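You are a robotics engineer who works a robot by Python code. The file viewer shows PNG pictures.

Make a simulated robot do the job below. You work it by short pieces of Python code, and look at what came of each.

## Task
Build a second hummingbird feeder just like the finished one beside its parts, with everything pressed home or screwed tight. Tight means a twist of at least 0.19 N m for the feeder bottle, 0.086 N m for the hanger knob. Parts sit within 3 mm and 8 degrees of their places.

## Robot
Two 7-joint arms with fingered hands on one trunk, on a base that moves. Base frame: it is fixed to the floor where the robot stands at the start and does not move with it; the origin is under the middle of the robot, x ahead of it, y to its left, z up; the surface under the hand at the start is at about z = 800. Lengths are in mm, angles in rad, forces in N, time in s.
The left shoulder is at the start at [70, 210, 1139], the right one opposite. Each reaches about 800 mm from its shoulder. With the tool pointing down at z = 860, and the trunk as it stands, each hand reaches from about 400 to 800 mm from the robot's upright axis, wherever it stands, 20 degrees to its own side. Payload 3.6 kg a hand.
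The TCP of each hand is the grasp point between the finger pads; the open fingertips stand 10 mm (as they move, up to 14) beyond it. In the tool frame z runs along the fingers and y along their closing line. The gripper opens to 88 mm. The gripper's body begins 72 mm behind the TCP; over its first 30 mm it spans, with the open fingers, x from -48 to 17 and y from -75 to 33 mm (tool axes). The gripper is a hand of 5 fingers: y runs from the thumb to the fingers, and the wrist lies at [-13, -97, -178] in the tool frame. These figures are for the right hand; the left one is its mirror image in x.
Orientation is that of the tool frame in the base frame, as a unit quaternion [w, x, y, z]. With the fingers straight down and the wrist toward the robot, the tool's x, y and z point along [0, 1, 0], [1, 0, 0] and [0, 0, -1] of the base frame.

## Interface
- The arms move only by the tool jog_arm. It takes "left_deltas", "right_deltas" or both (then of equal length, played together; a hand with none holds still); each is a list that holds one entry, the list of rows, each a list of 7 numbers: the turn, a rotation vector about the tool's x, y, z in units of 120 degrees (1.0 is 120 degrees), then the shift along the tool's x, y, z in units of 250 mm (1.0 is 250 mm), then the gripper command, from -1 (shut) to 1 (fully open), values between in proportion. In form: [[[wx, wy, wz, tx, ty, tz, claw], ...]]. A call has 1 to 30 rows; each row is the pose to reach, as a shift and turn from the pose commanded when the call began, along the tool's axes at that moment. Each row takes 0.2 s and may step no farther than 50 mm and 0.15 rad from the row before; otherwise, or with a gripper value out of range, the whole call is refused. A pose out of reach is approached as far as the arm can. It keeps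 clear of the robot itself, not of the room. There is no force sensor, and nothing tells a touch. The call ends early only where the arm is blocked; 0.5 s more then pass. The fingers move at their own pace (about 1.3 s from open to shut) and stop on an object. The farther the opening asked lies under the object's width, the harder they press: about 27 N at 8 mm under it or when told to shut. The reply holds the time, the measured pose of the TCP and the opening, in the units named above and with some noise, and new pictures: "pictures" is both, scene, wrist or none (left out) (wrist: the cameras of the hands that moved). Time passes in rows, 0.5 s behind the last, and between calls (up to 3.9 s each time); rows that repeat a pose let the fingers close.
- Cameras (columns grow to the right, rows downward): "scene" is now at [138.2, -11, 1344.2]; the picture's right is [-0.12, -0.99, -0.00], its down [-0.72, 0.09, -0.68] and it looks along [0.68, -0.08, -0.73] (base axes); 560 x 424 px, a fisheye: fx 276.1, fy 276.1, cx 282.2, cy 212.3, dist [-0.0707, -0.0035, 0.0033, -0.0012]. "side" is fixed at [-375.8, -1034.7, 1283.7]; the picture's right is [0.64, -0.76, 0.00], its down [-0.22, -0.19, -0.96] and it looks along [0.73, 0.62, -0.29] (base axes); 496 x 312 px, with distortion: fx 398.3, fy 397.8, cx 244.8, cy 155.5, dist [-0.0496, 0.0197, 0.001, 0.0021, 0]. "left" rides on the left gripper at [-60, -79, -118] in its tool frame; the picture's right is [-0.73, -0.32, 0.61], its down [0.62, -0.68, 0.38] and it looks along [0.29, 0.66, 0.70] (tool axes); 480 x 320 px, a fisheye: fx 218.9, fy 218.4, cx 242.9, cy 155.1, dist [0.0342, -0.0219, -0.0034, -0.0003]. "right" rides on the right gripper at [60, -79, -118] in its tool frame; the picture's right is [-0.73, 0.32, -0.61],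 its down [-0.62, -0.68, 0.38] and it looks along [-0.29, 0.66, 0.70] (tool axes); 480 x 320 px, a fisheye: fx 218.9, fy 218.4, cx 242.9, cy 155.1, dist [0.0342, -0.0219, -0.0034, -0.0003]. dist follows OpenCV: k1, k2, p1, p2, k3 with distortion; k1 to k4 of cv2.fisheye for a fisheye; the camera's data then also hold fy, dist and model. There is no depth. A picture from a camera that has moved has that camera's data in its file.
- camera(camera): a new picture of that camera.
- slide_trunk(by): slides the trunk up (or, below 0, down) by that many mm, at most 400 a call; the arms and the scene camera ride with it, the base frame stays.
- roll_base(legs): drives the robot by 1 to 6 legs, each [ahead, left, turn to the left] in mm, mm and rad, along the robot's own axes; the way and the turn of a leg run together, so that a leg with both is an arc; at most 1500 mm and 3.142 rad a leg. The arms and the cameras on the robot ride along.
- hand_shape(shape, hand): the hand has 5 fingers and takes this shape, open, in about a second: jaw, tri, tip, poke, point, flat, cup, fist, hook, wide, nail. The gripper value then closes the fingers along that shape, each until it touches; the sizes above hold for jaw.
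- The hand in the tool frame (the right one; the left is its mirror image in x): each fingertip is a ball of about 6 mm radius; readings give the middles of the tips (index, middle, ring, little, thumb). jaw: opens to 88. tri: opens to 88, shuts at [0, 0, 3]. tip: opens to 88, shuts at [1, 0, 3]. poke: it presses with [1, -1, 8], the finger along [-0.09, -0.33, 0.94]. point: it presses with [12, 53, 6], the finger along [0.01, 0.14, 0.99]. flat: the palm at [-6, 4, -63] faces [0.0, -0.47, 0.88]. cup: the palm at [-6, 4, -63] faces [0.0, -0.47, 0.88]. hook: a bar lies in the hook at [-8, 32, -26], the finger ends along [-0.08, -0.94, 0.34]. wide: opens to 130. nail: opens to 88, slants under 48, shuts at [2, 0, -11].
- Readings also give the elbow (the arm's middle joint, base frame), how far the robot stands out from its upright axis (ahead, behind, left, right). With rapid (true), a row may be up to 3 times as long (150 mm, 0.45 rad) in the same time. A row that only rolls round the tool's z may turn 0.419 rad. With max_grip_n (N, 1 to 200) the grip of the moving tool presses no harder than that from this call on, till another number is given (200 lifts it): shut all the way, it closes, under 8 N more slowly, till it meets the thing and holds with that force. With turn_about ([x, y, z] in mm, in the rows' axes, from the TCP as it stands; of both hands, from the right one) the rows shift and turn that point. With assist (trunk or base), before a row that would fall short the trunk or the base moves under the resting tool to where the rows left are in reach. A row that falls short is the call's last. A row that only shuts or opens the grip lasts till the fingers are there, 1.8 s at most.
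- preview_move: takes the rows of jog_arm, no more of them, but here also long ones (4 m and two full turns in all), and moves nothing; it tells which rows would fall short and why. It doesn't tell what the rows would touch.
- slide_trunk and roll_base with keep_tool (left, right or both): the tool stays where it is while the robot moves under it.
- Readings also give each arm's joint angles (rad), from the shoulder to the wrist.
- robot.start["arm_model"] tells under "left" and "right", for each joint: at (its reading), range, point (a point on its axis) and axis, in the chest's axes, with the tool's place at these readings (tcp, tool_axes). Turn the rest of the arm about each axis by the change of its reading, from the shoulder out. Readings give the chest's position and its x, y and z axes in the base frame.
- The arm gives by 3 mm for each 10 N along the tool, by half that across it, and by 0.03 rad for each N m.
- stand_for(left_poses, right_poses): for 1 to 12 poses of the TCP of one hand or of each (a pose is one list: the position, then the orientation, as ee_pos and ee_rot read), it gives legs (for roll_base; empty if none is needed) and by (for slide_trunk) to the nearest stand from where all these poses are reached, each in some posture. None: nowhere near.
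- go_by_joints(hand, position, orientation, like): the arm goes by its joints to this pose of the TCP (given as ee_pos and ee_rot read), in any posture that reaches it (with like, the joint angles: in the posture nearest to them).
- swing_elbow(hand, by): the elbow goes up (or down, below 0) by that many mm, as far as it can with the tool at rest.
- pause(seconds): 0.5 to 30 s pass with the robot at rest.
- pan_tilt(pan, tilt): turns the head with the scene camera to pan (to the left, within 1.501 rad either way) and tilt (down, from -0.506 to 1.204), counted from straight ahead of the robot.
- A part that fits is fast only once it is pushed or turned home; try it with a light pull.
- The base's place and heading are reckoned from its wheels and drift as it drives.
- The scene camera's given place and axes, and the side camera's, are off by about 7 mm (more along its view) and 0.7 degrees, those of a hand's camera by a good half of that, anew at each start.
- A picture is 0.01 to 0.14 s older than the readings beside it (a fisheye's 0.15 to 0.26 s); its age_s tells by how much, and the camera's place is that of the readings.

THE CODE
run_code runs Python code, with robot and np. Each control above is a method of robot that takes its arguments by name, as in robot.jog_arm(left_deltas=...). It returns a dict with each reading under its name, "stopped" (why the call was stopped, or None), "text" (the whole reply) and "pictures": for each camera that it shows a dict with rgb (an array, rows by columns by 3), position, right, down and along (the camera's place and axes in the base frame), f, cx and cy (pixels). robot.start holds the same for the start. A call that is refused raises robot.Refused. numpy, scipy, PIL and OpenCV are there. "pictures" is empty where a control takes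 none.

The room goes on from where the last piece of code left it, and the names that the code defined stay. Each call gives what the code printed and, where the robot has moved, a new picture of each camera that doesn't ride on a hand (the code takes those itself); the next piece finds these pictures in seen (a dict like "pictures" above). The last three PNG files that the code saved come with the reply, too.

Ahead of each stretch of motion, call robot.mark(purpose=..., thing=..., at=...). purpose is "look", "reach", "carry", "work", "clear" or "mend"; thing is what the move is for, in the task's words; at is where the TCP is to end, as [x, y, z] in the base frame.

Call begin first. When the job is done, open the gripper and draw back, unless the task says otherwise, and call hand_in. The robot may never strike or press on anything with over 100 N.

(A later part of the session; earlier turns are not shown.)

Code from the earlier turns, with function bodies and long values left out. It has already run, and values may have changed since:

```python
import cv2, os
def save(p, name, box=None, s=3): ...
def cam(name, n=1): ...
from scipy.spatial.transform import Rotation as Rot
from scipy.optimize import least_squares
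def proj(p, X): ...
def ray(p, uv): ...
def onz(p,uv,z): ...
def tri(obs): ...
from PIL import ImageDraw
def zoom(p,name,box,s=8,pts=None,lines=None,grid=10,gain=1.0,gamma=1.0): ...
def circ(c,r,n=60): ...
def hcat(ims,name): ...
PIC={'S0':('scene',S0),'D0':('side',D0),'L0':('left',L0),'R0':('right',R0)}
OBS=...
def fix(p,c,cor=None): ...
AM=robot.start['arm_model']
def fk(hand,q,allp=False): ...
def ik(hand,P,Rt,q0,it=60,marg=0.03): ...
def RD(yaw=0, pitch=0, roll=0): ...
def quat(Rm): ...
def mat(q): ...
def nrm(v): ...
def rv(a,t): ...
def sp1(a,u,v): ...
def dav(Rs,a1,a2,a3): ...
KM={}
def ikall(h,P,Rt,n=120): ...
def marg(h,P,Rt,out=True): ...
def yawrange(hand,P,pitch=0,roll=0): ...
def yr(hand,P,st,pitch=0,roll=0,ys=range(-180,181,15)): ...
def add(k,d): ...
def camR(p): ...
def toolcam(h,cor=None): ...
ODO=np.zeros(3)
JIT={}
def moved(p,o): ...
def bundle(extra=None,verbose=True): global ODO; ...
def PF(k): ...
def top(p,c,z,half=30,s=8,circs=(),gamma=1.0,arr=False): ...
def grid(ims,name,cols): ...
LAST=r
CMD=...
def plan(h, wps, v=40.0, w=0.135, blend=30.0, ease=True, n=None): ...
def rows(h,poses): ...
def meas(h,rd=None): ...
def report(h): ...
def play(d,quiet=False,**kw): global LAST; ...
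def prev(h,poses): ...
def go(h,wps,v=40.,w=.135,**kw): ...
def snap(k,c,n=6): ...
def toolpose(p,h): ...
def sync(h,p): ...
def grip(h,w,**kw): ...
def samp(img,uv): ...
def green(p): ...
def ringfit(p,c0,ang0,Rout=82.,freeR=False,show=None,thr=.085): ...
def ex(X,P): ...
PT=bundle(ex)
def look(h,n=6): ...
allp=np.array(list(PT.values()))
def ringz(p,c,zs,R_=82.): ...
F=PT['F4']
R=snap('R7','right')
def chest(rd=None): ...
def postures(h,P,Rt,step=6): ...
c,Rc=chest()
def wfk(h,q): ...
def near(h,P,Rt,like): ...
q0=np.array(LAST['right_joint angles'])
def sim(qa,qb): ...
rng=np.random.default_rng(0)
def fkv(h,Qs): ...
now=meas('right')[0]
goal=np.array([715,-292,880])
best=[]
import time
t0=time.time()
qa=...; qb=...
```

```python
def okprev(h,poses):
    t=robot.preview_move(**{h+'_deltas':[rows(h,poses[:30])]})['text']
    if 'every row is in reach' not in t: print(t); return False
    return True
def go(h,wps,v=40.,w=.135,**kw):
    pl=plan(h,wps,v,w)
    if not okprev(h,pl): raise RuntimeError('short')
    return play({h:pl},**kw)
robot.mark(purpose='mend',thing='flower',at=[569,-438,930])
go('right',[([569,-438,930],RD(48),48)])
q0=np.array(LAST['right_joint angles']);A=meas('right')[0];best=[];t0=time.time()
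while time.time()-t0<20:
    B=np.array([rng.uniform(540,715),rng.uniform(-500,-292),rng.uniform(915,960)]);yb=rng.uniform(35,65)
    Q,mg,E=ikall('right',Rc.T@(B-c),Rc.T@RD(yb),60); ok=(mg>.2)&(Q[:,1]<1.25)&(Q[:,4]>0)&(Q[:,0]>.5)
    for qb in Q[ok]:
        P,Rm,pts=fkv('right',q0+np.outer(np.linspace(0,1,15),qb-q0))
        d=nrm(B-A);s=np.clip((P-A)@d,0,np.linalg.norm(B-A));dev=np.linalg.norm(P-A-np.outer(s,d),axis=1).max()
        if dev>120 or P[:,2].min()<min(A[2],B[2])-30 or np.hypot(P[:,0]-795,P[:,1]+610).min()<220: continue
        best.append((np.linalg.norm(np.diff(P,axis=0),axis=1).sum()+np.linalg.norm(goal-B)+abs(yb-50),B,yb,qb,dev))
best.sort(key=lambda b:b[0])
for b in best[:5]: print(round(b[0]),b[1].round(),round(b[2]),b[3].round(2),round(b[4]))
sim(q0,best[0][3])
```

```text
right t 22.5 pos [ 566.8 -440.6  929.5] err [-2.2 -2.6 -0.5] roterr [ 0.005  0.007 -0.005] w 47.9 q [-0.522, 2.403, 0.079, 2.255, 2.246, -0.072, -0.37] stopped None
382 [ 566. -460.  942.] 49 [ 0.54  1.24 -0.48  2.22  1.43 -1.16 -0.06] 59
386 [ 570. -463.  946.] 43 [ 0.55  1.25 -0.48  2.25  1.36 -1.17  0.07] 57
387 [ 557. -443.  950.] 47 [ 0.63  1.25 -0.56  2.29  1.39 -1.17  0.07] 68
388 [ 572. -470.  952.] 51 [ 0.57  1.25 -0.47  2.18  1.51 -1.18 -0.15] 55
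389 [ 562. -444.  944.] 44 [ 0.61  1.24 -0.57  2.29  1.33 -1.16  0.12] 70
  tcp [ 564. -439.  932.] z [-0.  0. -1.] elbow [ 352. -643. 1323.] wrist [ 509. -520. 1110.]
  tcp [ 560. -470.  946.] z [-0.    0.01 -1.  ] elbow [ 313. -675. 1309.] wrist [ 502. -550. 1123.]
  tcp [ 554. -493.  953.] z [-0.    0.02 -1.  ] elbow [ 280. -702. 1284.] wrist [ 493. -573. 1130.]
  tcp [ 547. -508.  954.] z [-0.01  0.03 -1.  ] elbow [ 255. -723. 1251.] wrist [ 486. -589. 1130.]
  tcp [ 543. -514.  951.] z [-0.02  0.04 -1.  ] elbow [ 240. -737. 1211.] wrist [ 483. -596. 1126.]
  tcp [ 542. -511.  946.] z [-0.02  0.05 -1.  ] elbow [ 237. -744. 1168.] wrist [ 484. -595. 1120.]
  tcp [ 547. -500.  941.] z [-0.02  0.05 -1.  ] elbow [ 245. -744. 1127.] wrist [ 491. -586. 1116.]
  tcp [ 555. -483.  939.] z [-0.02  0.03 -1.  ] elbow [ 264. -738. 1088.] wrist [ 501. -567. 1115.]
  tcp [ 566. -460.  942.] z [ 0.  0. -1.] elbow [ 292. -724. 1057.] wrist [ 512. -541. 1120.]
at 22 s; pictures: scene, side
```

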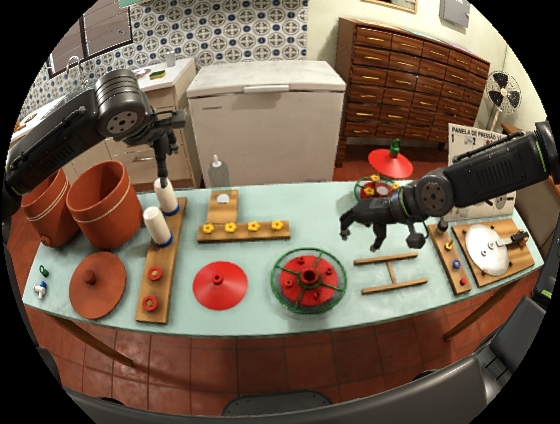

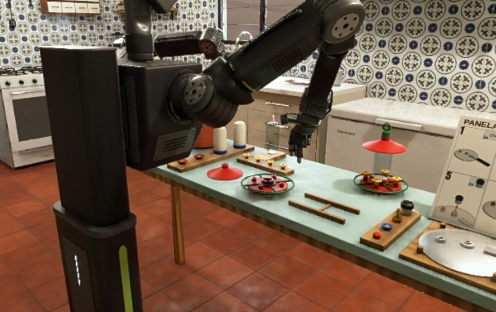

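```python
robot.mark(purpose='mend',thing='flower',at=[572,-450,935])
Bq=near('right',[572,-450,935],RD(50.7),best[0][3]+np.array([.15,0,-.15,0,0,0,0])); print(Bq.round(2))
LAST=robot.go_by_joints(hand='right',position=[572,-450,935],orientation=[float(v) for v in quat(RD(50.7))],like=[float(v) for v in Bq])
CMD['right'][0]=np.array([572.,-450,935]);CMD['right'][1]=RD(50.7); report('right')
R=look('right',2); sync('right',R)
robot.mark(purpose='reach',thing='flower',at=[715,-292,834])
go('right',[([690,-318,885],RD(50.7),48),([F[0],F[1],860],RD(50.7),48,25)])
R=snap('R8','right'); P_,Rt=toolpose(R,'right'); print(P_)
zoom(R,'a.png',(0,0,480,320),3,pts=allp,grid=20)
hcat([zoom(R,None,(180,170,260,250),9,pts=allp),top(R,F,832,24,15,[15])],'b.png')
```

```text
[ 0.67  1.24 -0.65  2.2   1.43 -1.12 -0.07]
right t 24.7 pos [ 571.2 -451.2  934.7] err [-0.8 -1.2 -0.3] roterr [0.002 0.006 0.004] w 47.9 q [0.658, 1.236, -0.623, 2.206, 1.438, -1.131, -0.073] stopped None
right t 26.8 pos [ 715.6 -294.   857.8] err [ 0.7 -2.3 -2.2] roterr [ 0.001  0.002 -0.006] w 47.9 q [0.941, 0.52, -0.967, 1.571, 1.058, -1.143, -0.061] stopped None
[ 715.65947975 -291.48687878  857.53109308]
at 27 s; pictures: scene, side, a.png, b.png
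```

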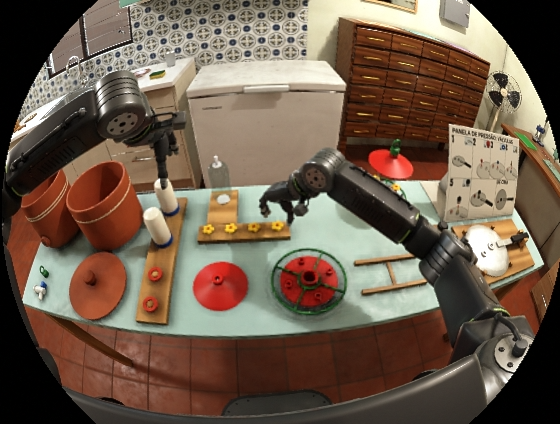

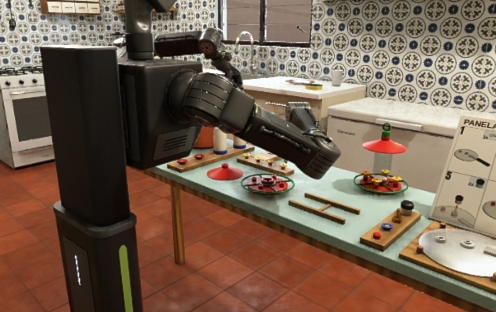

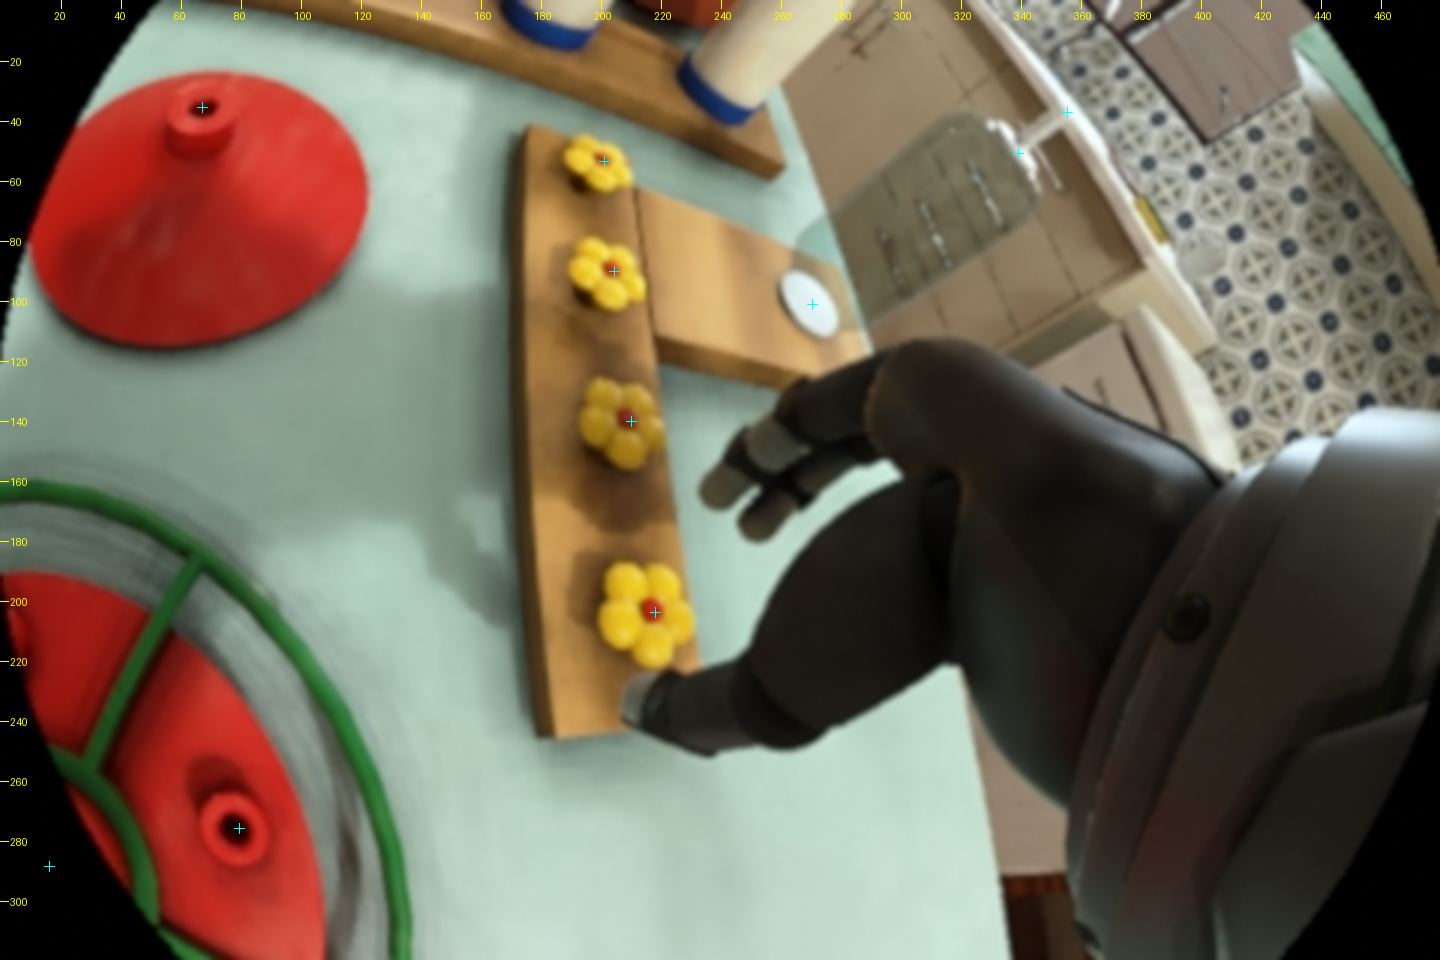

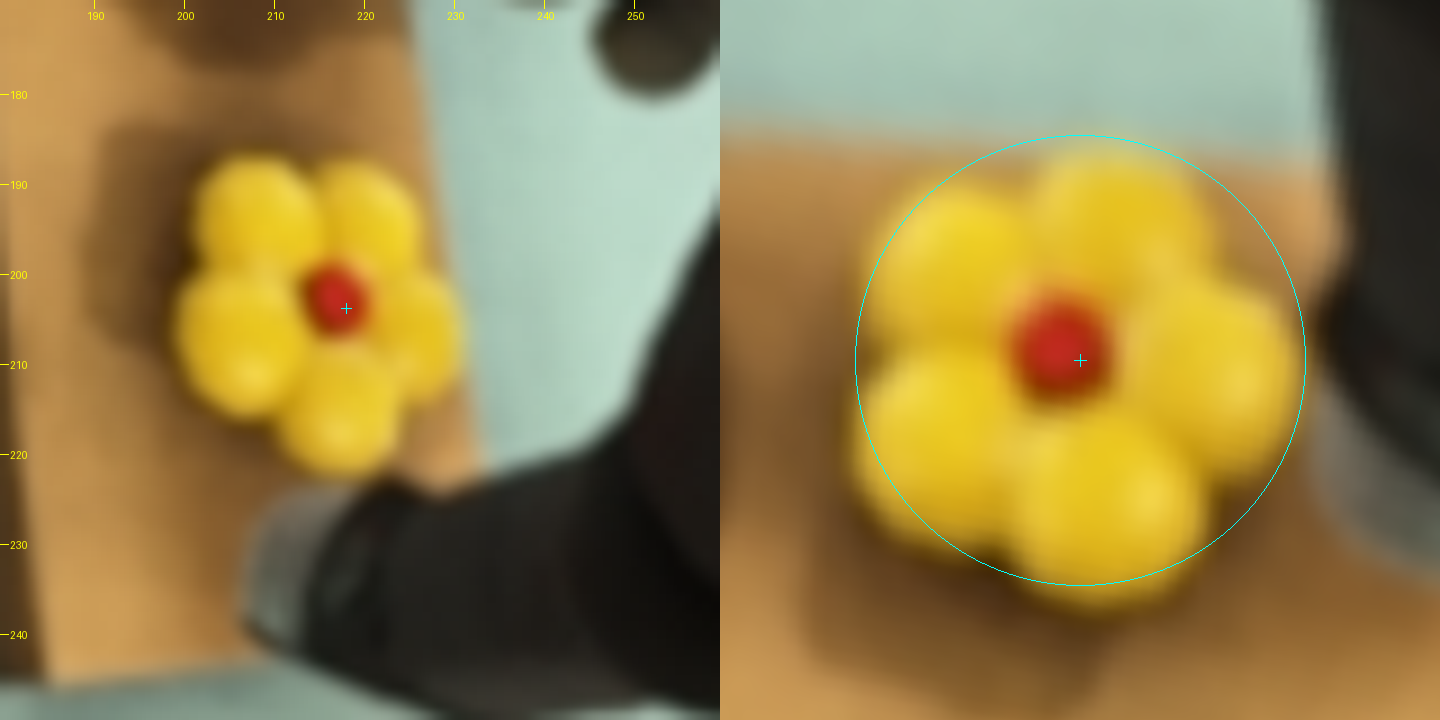

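```python
def dot(p,X,rad=4.):
    uv=proj(p,X)[0]; px=rad*p['f']/np.linalg.norm(np.array(X)-p['position'])+1
    a=p['rgb'].astype(float); Rr=1-a[...,1]/(a[...,0]+1)
    for it in range(4):
        v,u=np.mgrid[:a.shape[0],:a.shape[1]]; m=np.hypot(u-uv[0],v-uv[1])<px
        lo=np.percentile(Rr[m],20);hi=Rr[m].max(); w=np.clip(Rr-(lo+.4*(hi-lo)),0,None)*m
        uv=np.array([(w*u).sum(),(w*v).sum()])/w.sum()
    return uv
for f in('F1','F2','F3','F4'):
    uv=dot(R,PT[f]); OBS[f]['R8']=tuple(uv); print(f,uv.round(1),proj(R,PT[f]).round(1), 'L1',dot(PF('L1'),PT[f]).round(1),OBS[f]['L1'])
add('R8',dict(roof=(67.0,35.6),neck=(269.3,100.8),stud=(354.3,37.6)))
pic_R7=PIC.pop('R7')
PT=bundle(ex)
for n in ['sock','PA','PB','PC','PD','F4','F3','F2','F1','neck','stud','roof','loop']: print(n,PT[n].round(1))
R=PF('R8'); print(JIT['R8'].round(4))
def yellow(p):
    a=p['rgb'].astype(float); return a[...,1]/(a[...,0]+1)-a[...,2]/(a[...,0]+1)
def flsil(p,x,sh,uvs):
    # soft silhouette of five petals; x: centre, tilt, turn
    Rm=Rot.from_rotvec([x[3],x[4],0]).as_matrix()@Rot.from_euler('z',x[5]).as_matrix()
    d=ray(p,uvs)@Rm; o=Rm.T@(p['position']-x[:3]); best=np.full(len(d),1e9); sc=np.array([sh[1],sh[1],sh[2]])
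    for k in range(5):
        cc=sh[0]*np.array([np.cos(k*2*np.pi/5),np.sin(k*2*np.pi/5),0])
        oo=(o-cc)/sc; dd=nrm(d/sc); q=oo-dd*(dd@oo)[:,None]; dist=np.linalg.norm(q,axis=1)
        best=np.minimum(best,(dist-1)/np.maximum(np.linalg.norm(nrm(q)/sc,axis=1),1e-6))
    dd=d; q=o-dd*(dd@o)[:,None]; best=np.minimum(best,np.linalg.norm(q,axis=1)-4.5)
    return best
def fledges(p,X,thr=None):
    uv=proj(p,X)[0]; Y=yellow(p); px=p['f']/np.linalg.norm(np.array(X)-p['position'])
    an=np.linspace(0,2*np.pi,120,endpoint=False); s=np.arange(5.5*px,20*px,.1); E=[]
    a=p['rgb'].astype(float); Yb=(a[...,0]+a[...,1])/2-a[...,2]*1.0
    for t in an:
        pts=uv+np.outer(s,[np.cos(t),np.sin(t)]); y=samp(Y,pts); i=np.where(y<(thr or .52))[0]
        i=i[i>np.argmax(y>.6)] if (y>.6).any() else []
        if len(i): E.append(pts[i[0]])
    return np.array(E)
ims=[]
for k,f in(('R8','F4'),('R8','F3'),('L1','F2')):
    p=PF(k);E=fledges(p,PT[f]-[0,0,2]);u0,v0=proj(p,PT[f])[0].astype(int);box=(u0-24,v0-24,u0+24,v0+24);im=zoom(p,None,box,10);dr=ImageDraw.Draw(im)
    for u,v in E: dr.ellipse([(u-box[0]+.5)*10-1,(v-box[1]+.5)*10-1,(u-box[0]+.5)*10+1,(v-box[1]+.5)*10+1],fill=(0,0,255))
    ims.append(im)
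    s=least_squares(lambda y:flsil(p,np.r_[PT[f][:2],y[0],0,0,y[1]],y[2:],E),[832,np.radians(-93),9,6,3],loss='soft_l1',f_scale=.2)
    print(k,f,s.x[0].round(1),np.degrees(s.x[1]).round(1),s.x[2:].round(2),s.fun.std().round(2))
hcat(ims,'a.png')
```

```text
F1 [200.3  52.6] [[201.   53.2]] L1 [332.3 194.3] (332.1, 194.2)
F2 [203.3  89.2] [[204.2  89.9]] L1 [361.6 173.9] (361.3, 173.8)
F3 [208.3 139.1] [[209.8 139.9]] L1 [389.5 152.5] (389.3, 152.2)
F4 [216.8 203. ] [[218.1 203.8]] L1 [415.1 131.2] (414.8, 131.0)
sp1 S0 [-0.09 -1.04]
sp3 S0 [0.49 0.71]
stud D0 [-0.15  0.88]
PB R2 [0.47 0.84]
sp1 R2 [-0.77 -0.07]
scene [0.0018 0.0124 0.0062] [ 4.1  0.5 -9.5] sd [1.2 1.4 1. ]
side [-0.0116  0.0006 -0.0037] [-0.9 -2.  -4.7] sd [2.3 2.3 2. ]
left [-0.0014  0.0052  0.0033] [2.8 1.4 6.9] sd [1.1 1.  1. ]
right [ 0.0059 -0.0018 -0.0028] [ 5.3 -1.7 -4.4] sd [0.4 0.4 0.7]
odo [ 0.0536 -1.1655 -0.0026] cost 235.97470197920254 257 sd pt [0.7  0.72 0.86]
sock [ 558.7 -340.1  837.5]
PA [ 605.9 -330.9  834.6]
PB [ 568.  -387.4  834.7]
PC [ 511.5 -349.4  834.7]
PD [ 549.4 -292.9  834.6]
F4 [ 714.8 -291.   833.9]
F3 [ 718.1 -233.   833.8]
F2 [ 721.3 -175.   833.8]
F1 [ 724.7 -117.   833.9]
neck [ 837.9 -153.3  823.4]
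stud [ 838.1 -153.6  968.5]
roof [ 576.5 -142.6  837.8]
loop [612.3 468.1 830.9]
[-2.000e-04  8.000e-04 -3.000e-04  2.732e-01  1.083e-01 -9.470e-02]
R8 F4 829.9 -95.1 [7.12 8.22 3.15] 0.37
R8 F3 834.8 -92.3 [ 4.62  9.87 13.33] 0.21
L1 F2 828.1 -96.6 [ 3.06 11.72 12.91] 0.66
at 27 s; pictures: a.png
```

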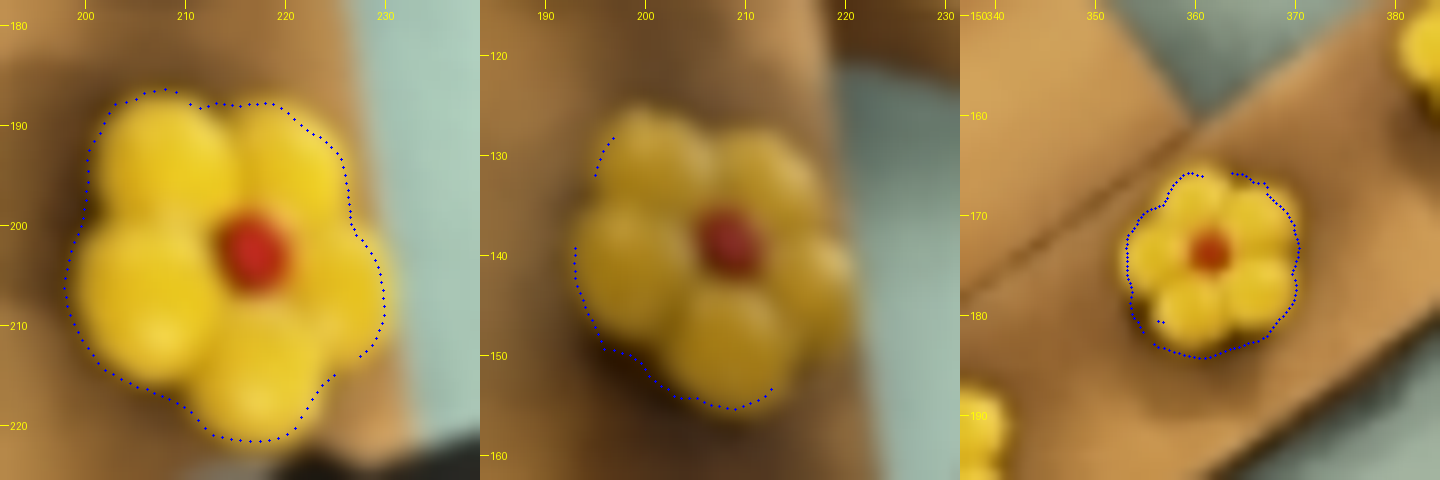

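```python
def fledges(p,X):
    uv=proj(p,X)[0]; px=p['f']/np.linalg.norm(np.array(X)-p['position'])
    an=np.linspace(0,2*np.pi,120,endpoint=False); s=np.arange(6*px,19*px,.1); E=[]
    a=p['rgb'].astype(float); Y=cv2.GaussianBlur(a[...,1]-a[...,2]*1.1,(0,0),.5)
    for t in an:
        pts=uv+np.outer(s,[np.cos(t),np.sin(t)]); y=samp(Y,pts); g=-np.gradient(np.convolve(y,np.ones(9)/9,'same'))[5:-5]
        i=g.argmax(); lo=max(i-12,0);hi=min(i+13,len(g)); w=np.clip(g[lo:hi]-.6*g[i],0,None)
        if g[i]>.8: j=(w*np.arange(lo,hi)).sum()/w.sum()+5; E.append(uv+(s[0]+j*.1)*np.array([np.cos(t),np.sin(t)]))
    return np.array(E)
def showE(p,X,E,x=None,sh=None,half=26,s=10,gamma=1):
    u0,v0=proj(p,X)[0].astype(int);box=(u0-half,v0-half,u0+half,v0+half);im=zoom(p,None,box,s,gamma=gamma);dr=ImageDraw.Draw(im)
    for u,v in E: dr.ellipse([(u-box[0]+.5)*s-1,(v-box[1]+.5)*s-1,(u-box[0]+.5)*s+1,(v-box[1]+.5)*s+1],fill=(0,0,255))
    if x is not None:
        g=(np.arange(2*half*4)+.5)/4-.5; U,V=np.meshgrid(g+box[0],g+box[1]); m=(flsil(p,x,sh,np.c_[U.ravel(),V.ravel()])<0).reshape(U.shape).astype(np.uint8)
        for cn in cv2.findContours(m,cv2.RETR_EXTERNAL,cv2.CHAIN_APPROX_NONE)[0]: dr.line([((a+.5)*s/4,(b+.5)*s/4) for a,b in cn[:,0]],fill=(0,255,255))
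    return im
ims=[]
for k,f in(('R8','F4'),('R8','F3'),('L1','F2')):
    p=PF(k);E=fledges(p,PT[f]-[0,0,3])
    s=least_squares(lambda y:np.r_[flsil(p,np.r_[PT[f][:2],y[0],0,0,y[1]],y[2:],E),(y[4]-3)*.3],[831,np.radians(-93),9,6,3],loss='soft_l1',f_scale=.2)
    print(k,f,s.x[0].round(1),np.degrees(s.x[1]).round(1),s.x[2:].round(2),s.fun.std().round(2))
    ims.append(showE(p,PT[f],E,np.r_[PT[f][:2],s.x[0],0,0,s.x[1]],s.x[2:],24))
hcat(ims,'a.png')
```

```text
R8 F4 831.5 -93.4 [7.83 7.48 1.73] 0.28
R8 F3 831.6 -92.8 [6.7  8.04 4.79] 0.31
L1 F2 831.9 -93.1 [6.88 7.96 3.35] 0.46
at 27 s; pictures: a.png
```

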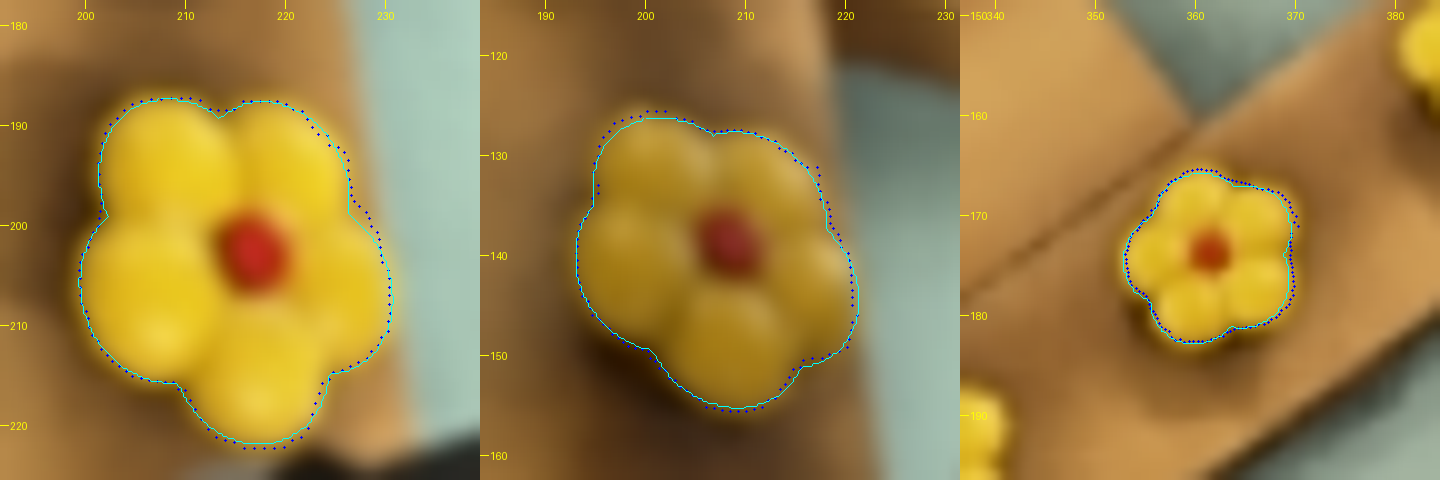

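```python
SH=[8.0,7.3,2.2]
def flfit(p,X,ang,show=True,free_tilt=True,zprior=None):
    X=np.array(X,float); du=dot(p,X+[0,0,2.4]); X=onz(p,du,X[2]+2.4)-[0,0,2.4]; E=fledges(p,X)
    x=np.r_[X,0,0,np.radians(ang)]
    def f(x):
        Rm=Rot.from_rotvec([x[3],x[4],0]).as_matrix()
        return np.r_[flsil(p,x,SH,E),(proj(p,x[:3]+Rm@[0,0,2.4])[0]-du)*2,x[3:5]*(1 if free_tilt else 1e3),(x[2]-X[2])*(zprior or .05)]
    for fs in(.4,.15): x=least_squares(f,x,loss='cauchy',f_scale=fs,x_scale=[1,1,1,.05,.05,.05]).x
    n=(np.abs(flsil(p,x,SH,E))<.5).sum()
    print('flower',x[:3].round(1),'tilt',np.degrees(x[3:5]).round(1),'ang',np.degrees(x[5]).round(1),'n',n)
    return x,showE(p,X,E,x,SH,28,9,.8)
x,im=flfit(R,PT['F4']-[0,0,2.4],-93.3)
sync('right',R); F=PT['F4']; Rg=RD(50.7)
go('right',[(np.r_[F[:2],845]+Rg@[0,.7,0],Rg,44),(np.r_[F[:2],834.0]+Rg@[0,.7,0],Rg,44,8)],v=12)
R=look('right'); P_,Rt=toolpose(R,'right'); print(P_)
x,im2=flfit(R,PT['F4']-[0,0,2.4],-93.3,zprior=1); print('in tool',(Rt.T@(x[:3]-P_)).round(1))
hcat([im,im2,zoom(R,None,(190,150,280,250),5)],'a.png')
```

```text
flower [ 714.3 -291.1  832.2] tilt [1.3 1.4] ang -93.4 n 110
right t 28.0 pos [ 713.8 -292.4  834.1] err [-1.4 -2.   0.1] roterr [-0.008 -0.006 -0.006] w 44.4 q [0.904, 0.513, -0.984, 1.55, 1.025, -1.1, -0.075] stopped None
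[ 715.20817858 -291.73891774  834.83636835]
flower [ 714.8 -291.1  831.5] tilt [1.4 0.8] ang -93.1 n 107
in tool [0.8 0.3 3.3]
at 28 s; pictures: scene, side, a.png
```

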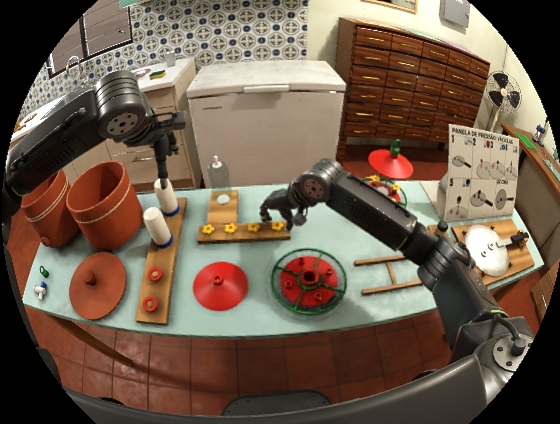

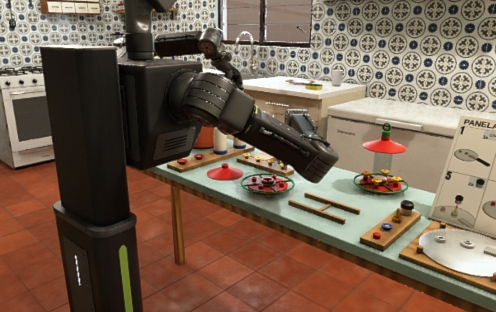

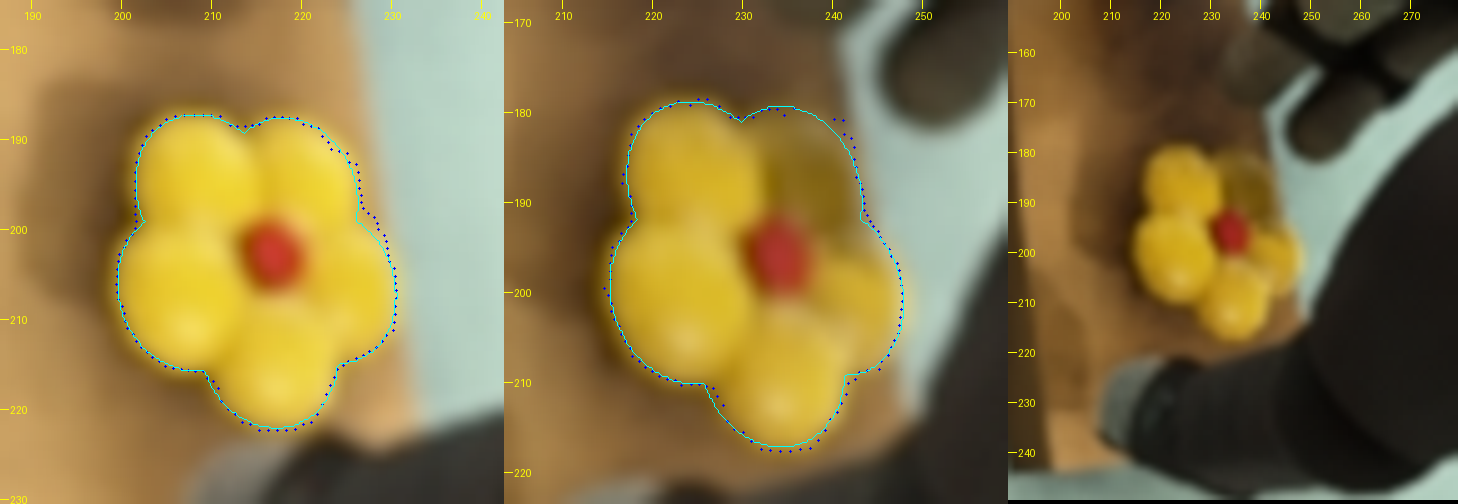

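```python
p0=CMD['right'][0]+[0,0.6,-.5];Rg=CMD['right'][1]
play({'right':[(p0,Rg,36.),(p0,Rg,0.),(p0,Rg,0.),(p0,Rg,0.)]},max_grip_n=20)
print(LAST['right_fingertips'])
R=look('right'); P_,Rt=toolpose(R,'right'); print(P_)
x,im=flfit(R,PT['F4']-[0,0,2.4],-93.3); print('in tool',(Rt.T@(x[:3]-P_)).round(1))
ims=[im,zoom(R,None,(190,150,280,250),5,gamma=.7)]
if 18<LAST['right_grip_width']<34:
    robot.mark(purpose='carry',thing='flower',at=[511,-349,851])
    sync('right',R)
    go('right',[(P_+[0,0,14],None,0,7),(P_+[0,0,32],None,0,15)])
    R=look('right'); P_,Rt=toolpose(R,'right'); print(P_)
    x,im=flfit(R,P_-[0,0,3],-93.3); print('in tool',(Rt.T@(x[:3]-P_)).round(1)); ims.append(im)
    D=moved(look('side',10),ODO);S=look('scene',8)
    hcat([zoom(D,None,(255,135,305,185),12),zoom(S,None,(250,190,310,245),11),],'b.png')
hcat(ims,'a.png')
```

```text
right t 30.4 pos [ 714.6 -291.3  833. ] err [-0.6 -1.5 -0.5] roterr [-0.008 -0.006 -0.006] w 20.2 q [0.904, 0.511, -0.984, 1.548, 1.023, -1.098, -0.075] stopped None
[[6.7, 16.0, 2.8], [-8.0, 16.3, 2.9], [-20.5, -6.0, -52.7], [-30.1, -6.2, -57.8], [1.1, -17.3, 2.3]]
[ 717.31545686 -290.92295084  833.90095794]
flower [ 724.1 -288.7  825.3] tilt [-13.4   3.2] ang -96.1 n 53
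in tool [-3.7  6.1  8.6]
right t 31.9 pos [ 714.4 -291.3  866.5] err [-2.9 -0.4  0.6] roterr [ 0.001  0.002 -0.003] w 19.3 q [0.951, 0.517, -0.963, 1.588, 1.045, -1.166, -0.045] stopped None
[ 716.08061668 -290.84350598  866.15559339]
flower [ 728.2 -287.5  851.2] tilt [-16.5   2.8] ang -93.6 n 50
in tool [-7.1 10.3 15. ]
at 32 s; pictures: scene, side, b.png, a.png
```

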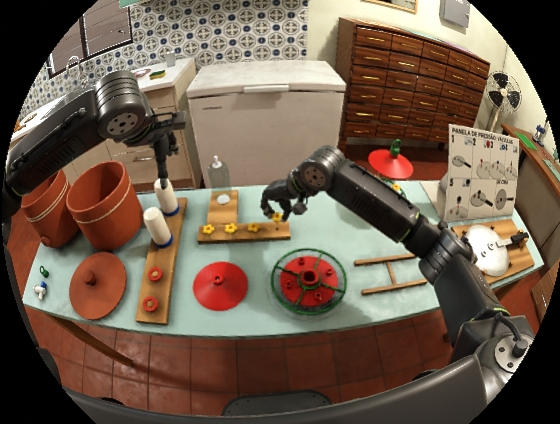

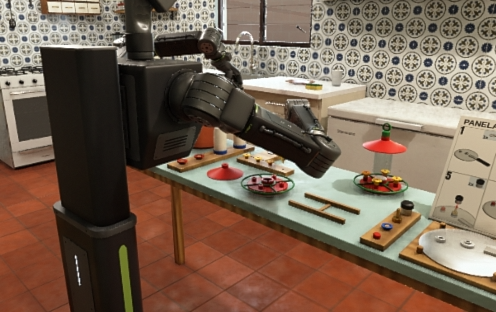

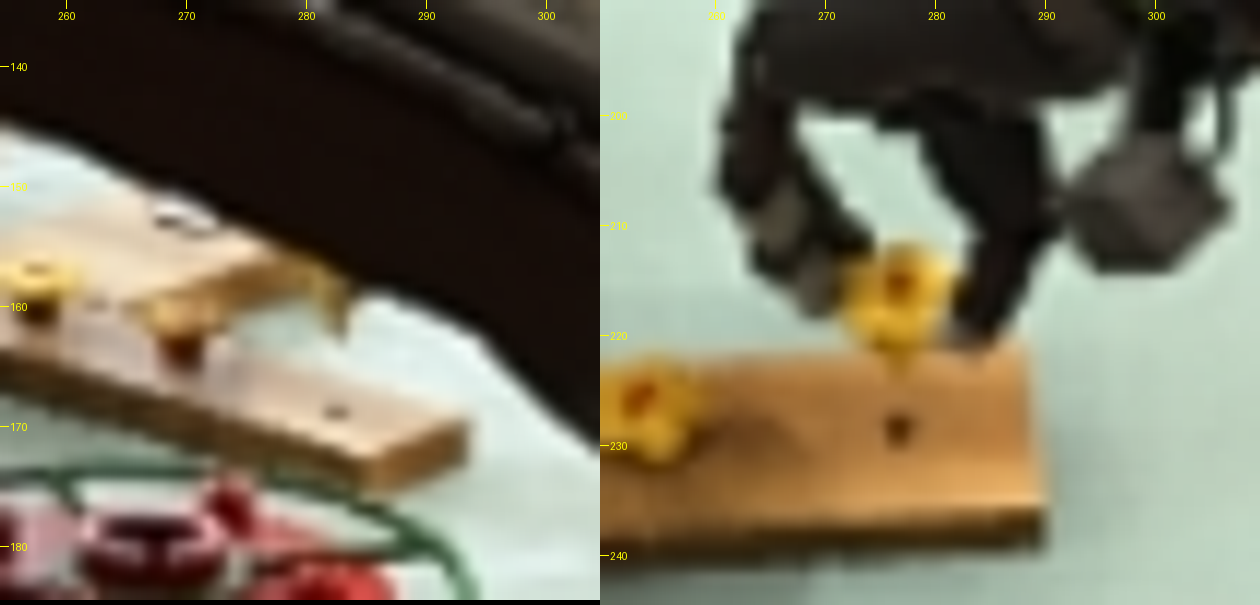

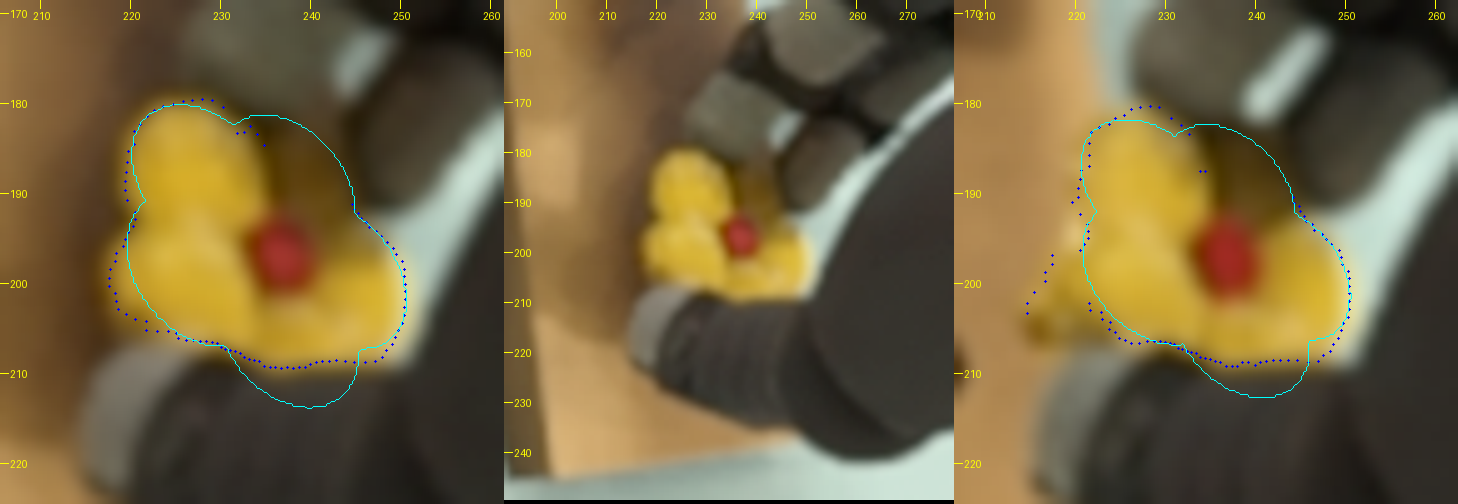

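```python
R=look('right',12); S=look('scene',16); D=moved(look('side',16),ODO); L=look('left',10)
P_,Rt=toolpose(R,'right')
ax=[P_+Rt@[0,0,z] for z in (0.6,3,15,25)]
hcat([zoom(R,None,(203,170,258,225),14,gamma=.8,pts=ax,grid=5),zoom(S,None,(262,205,292,235),22,pts=ax,grid=5)],'a.png')
u0,v0=proj(L,P_)[0].astype(int)
hcat([zoom(L,None,(u0-25,v0-25,u0+25,v0+25),14,gamma=.8,pts=ax,grid=5),zoom(D,None,(270,145,298,173),24,pts=ax,grid=5)],'b.png')
print(dot(R,ax[0]),dot(S,ax[0]),dot(L,ax[0]))
```

```text
[236.91779031 197.08520486] [276.60031743 215.37050253] [415.31161008 121.11732855]
at 32 s; pictures: a.png, b.png
```

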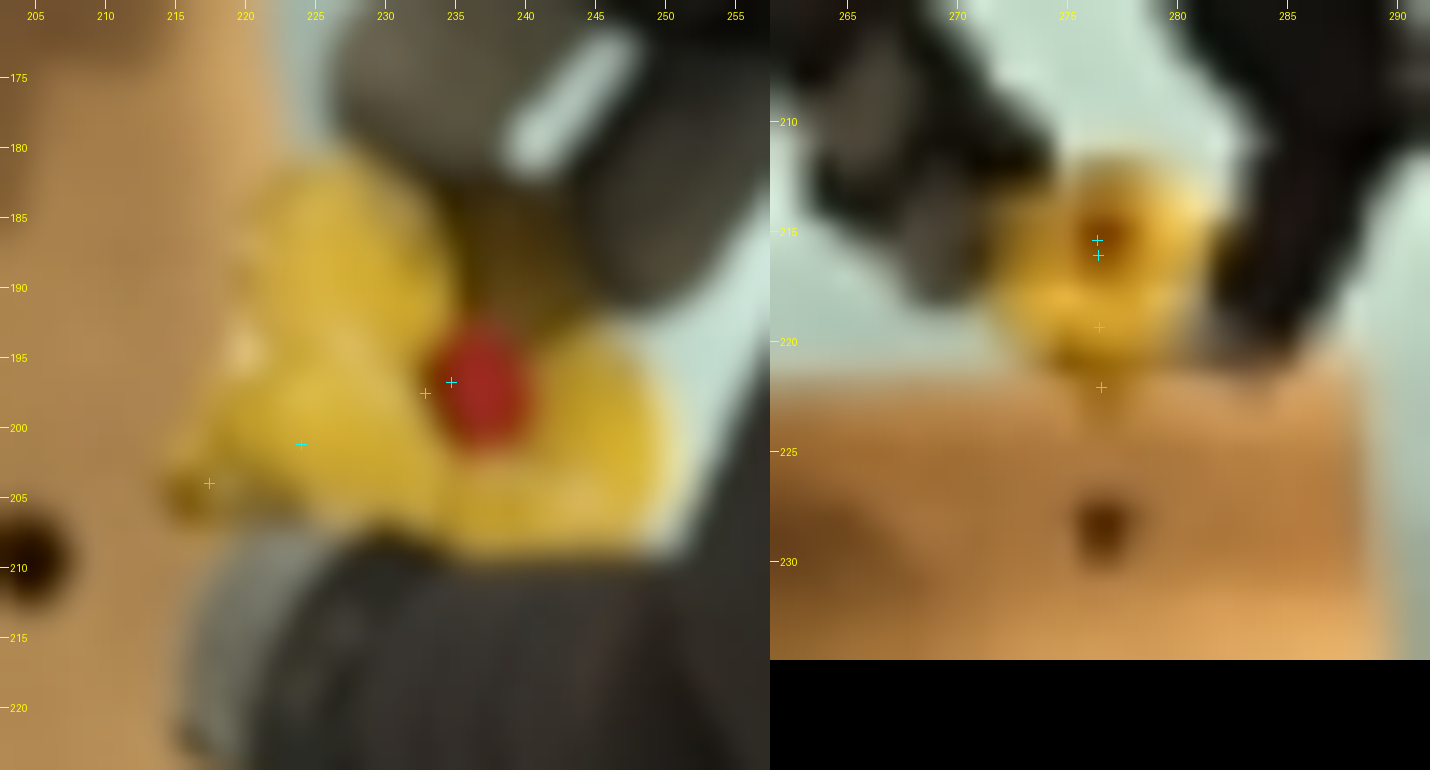

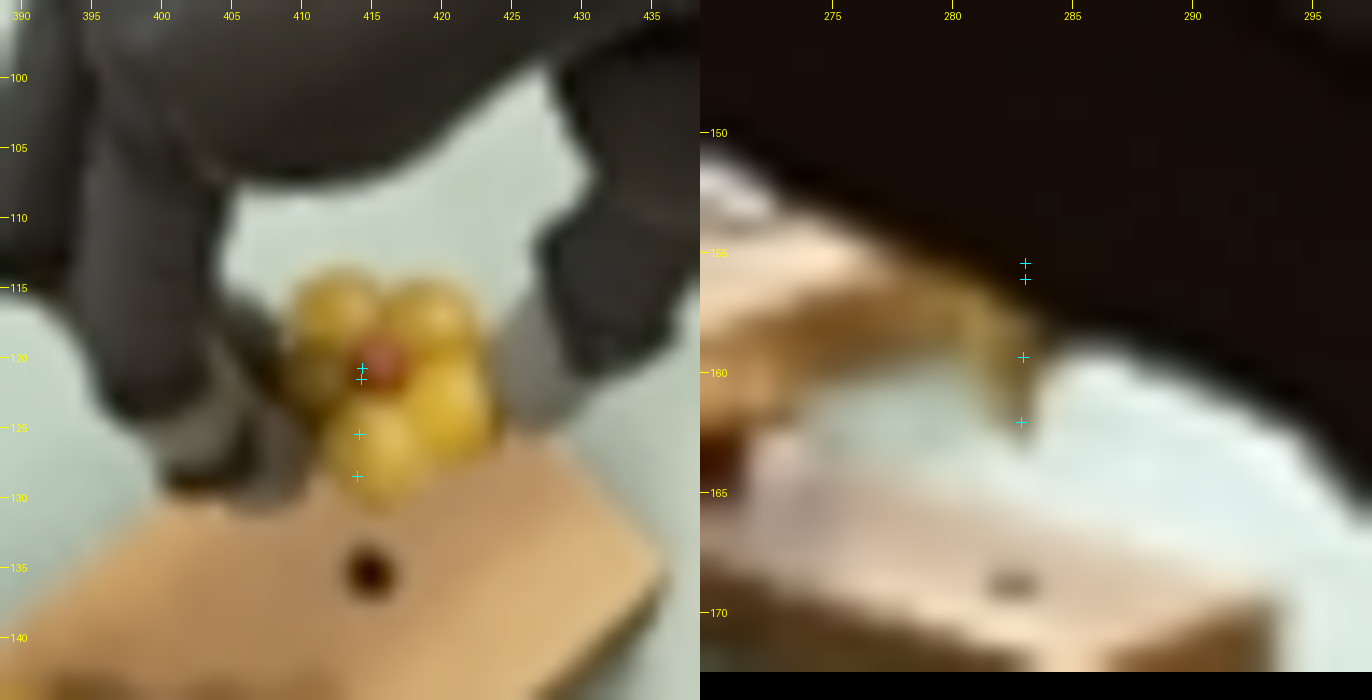

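```python
d3,e=tri([(R,dot(R,ax[0])),(S,dot(S,ax[0])),(L,dot(L,ax[0]))]);print(d3,e,(Rt.T@(d3-P_)).round(1))
t3,e=tri([(R,(216.0,205.0)),(S,(276.5,223.0)),(D,(282.7,162.7))]);print(t3,e,(Rt.T@(t3-P_)).round(1))
h3,e=tri([(R,(204.4,209.3)),(S,(276.6,228.6)),(L,(414.9,135.3)),(D,(282.4,168.9))]);print('board hole',h3,e)
def hole(p,X,rad=4.3):
    uv=proj(p,X)[0]; px=rad*p['f']/np.linalg.norm(np.array(X)-p['position'])+.7
    a=p['rgb'].astype(float); Y=a[...,0]*.5+a[...,1]*.5
    v,u=np.mgrid[:a.shape[0],:a.shape[1]]
    for it in range(5):
        m=np.hypot(u-uv[0],v-uv[1])<px
        hi=np.percentile(Y[m],80);lo=Y[m].min(); w=np.clip((hi-Y)/(hi-lo)-.3,0,.4)*m
        uv=np.array([(w*u).sum(),(w*v).sum()])/w.sum()
    return uv
for k in('PA','PB','PC','PD'):
    a=onz(S,hole(S,PT[k]),PT[k][2]); b=onz(PF('S1'),hole(PF('S1'),PT[k]),PT[k][2]); print(k,(a-b).round(1),(a-PT[k]).round(1))
p=fix(pic_R7[1],'right')
for k in('PA','PB','PC','PD'):
    uv=hole(p,PT[k]+[-1,-1,0]);print(k,uv.round(1),(onz(p,uv,PT[k][2])-PT[k]).round(1))
grid([top(S,PT['sock'],834.6,90,4,[48],gamma=.7),top(PF('S1'),PT['sock'],834.6,90,4,[48],gamma=.7)],'a.png',2)
```

```text
[ 714.8 -291.2  867.6] [1.3, 0.4, 0.9] [ 0.8 -1.1 -1.4]
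[ 715.6 -291.   839.1] [0.6, 0.4, 0.2] [ 0.5 -0.4 27.1]
board hole [ 715.2 -291.4  817.5] [1.5, 0.7, 1.5, 1.3]
PA [ 0.4 -1.6  0. ] [-1.  -1.5  0. ]
PB [-0.7 -0.8  0. ] [-0.9 -0.6  0. ]
PC [-0.7 -1.8  0. ] [-0.7 -1.8  0. ]
PD [-0.6 -1.5  0. ] [-1.5 -2.   0. ]
PA [162.7 212.8] [ 1.5 -2.2  0. ]
PB [ 95.7 266.2] [ 1.7 -1.5  0. ]
PC [ 43.9 185.1] [ 2.4 -2.   0. ]
PD [115.9 143.5] [ 2.1 -2.   0. ]
at 32 s; pictures: a.png
```

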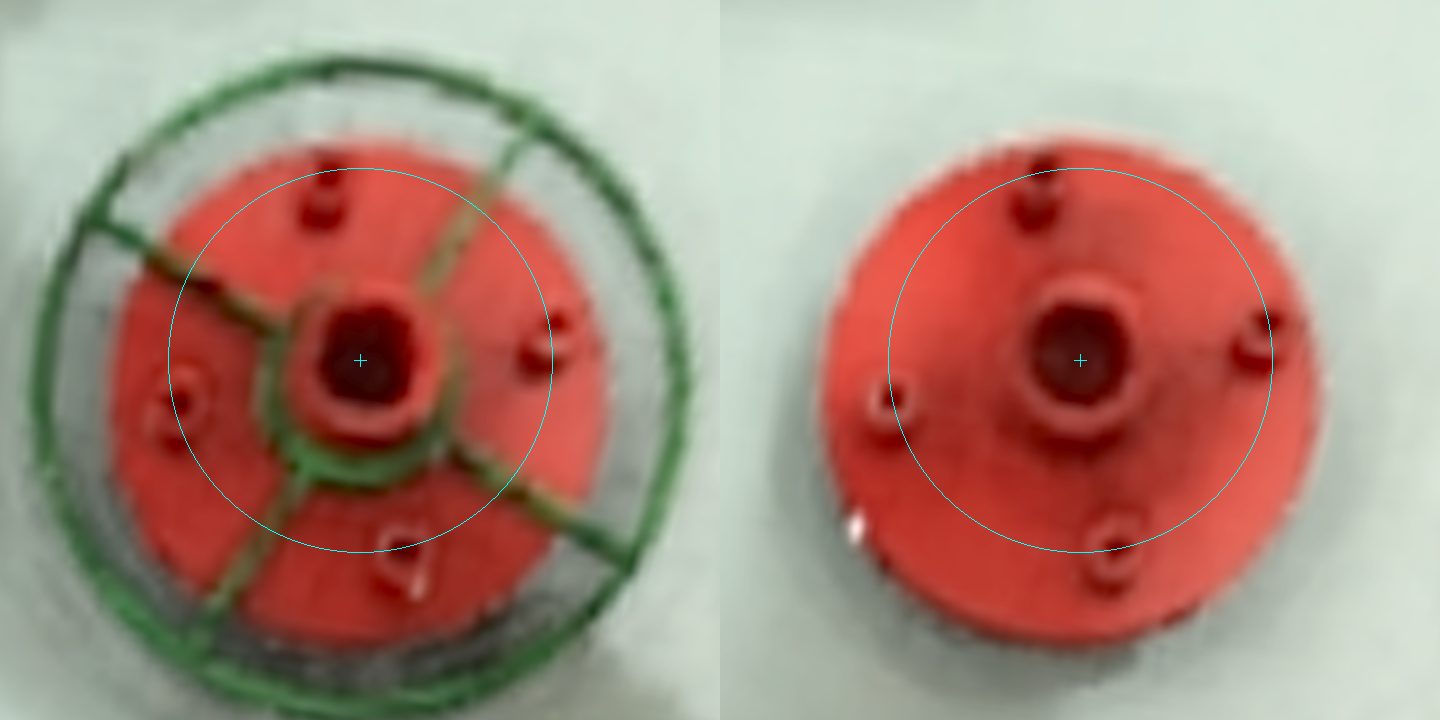

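```python
TIP=np.array([0.5,-0.4,27.1]); sync('right',R)
Rg=RD(65.3); T=PT['PC']+[-.7,-1.3,0]
go('right',[([670,-304,882],RD(54),0),([540,-343,882],RD(64),0),(T+[0,0,11]-Rg@TIP,Rg,0,15)],v=36)
R=look('right',10); P_,Rt=toolpose(R,'right'); print(P_,P_+Rt@TIP, dot(R,P_))
pp=[PT[k] for k in('PA','PB','PC','PD','sock')]
zoom(R,'a.png',(0,0,480,320),3,pts=pp,grid=20)
zoom(R,'b.png',(185,170,260,235),14,gamma=.8,pts=pp+[P_+Rt@TIP],grid=5)
```

```text
right t 34.1 pos [ 508.3 -351.9  873.1] err [-3.1 -1.4  0.3] roterr [ 0.003  0.003 -0.008] w 19.3 q [0.649, 1.056, -0.897, 2.37, 1.166, -1.093, 0.0] stopped None
[ 508.92445873 -348.33152613  871.96583902] [ 508.24189658 -348.42636866  844.86703621] [236.66732065 197.52921659]
at 34 s; pictures: scene, side, a.png, b.png
```

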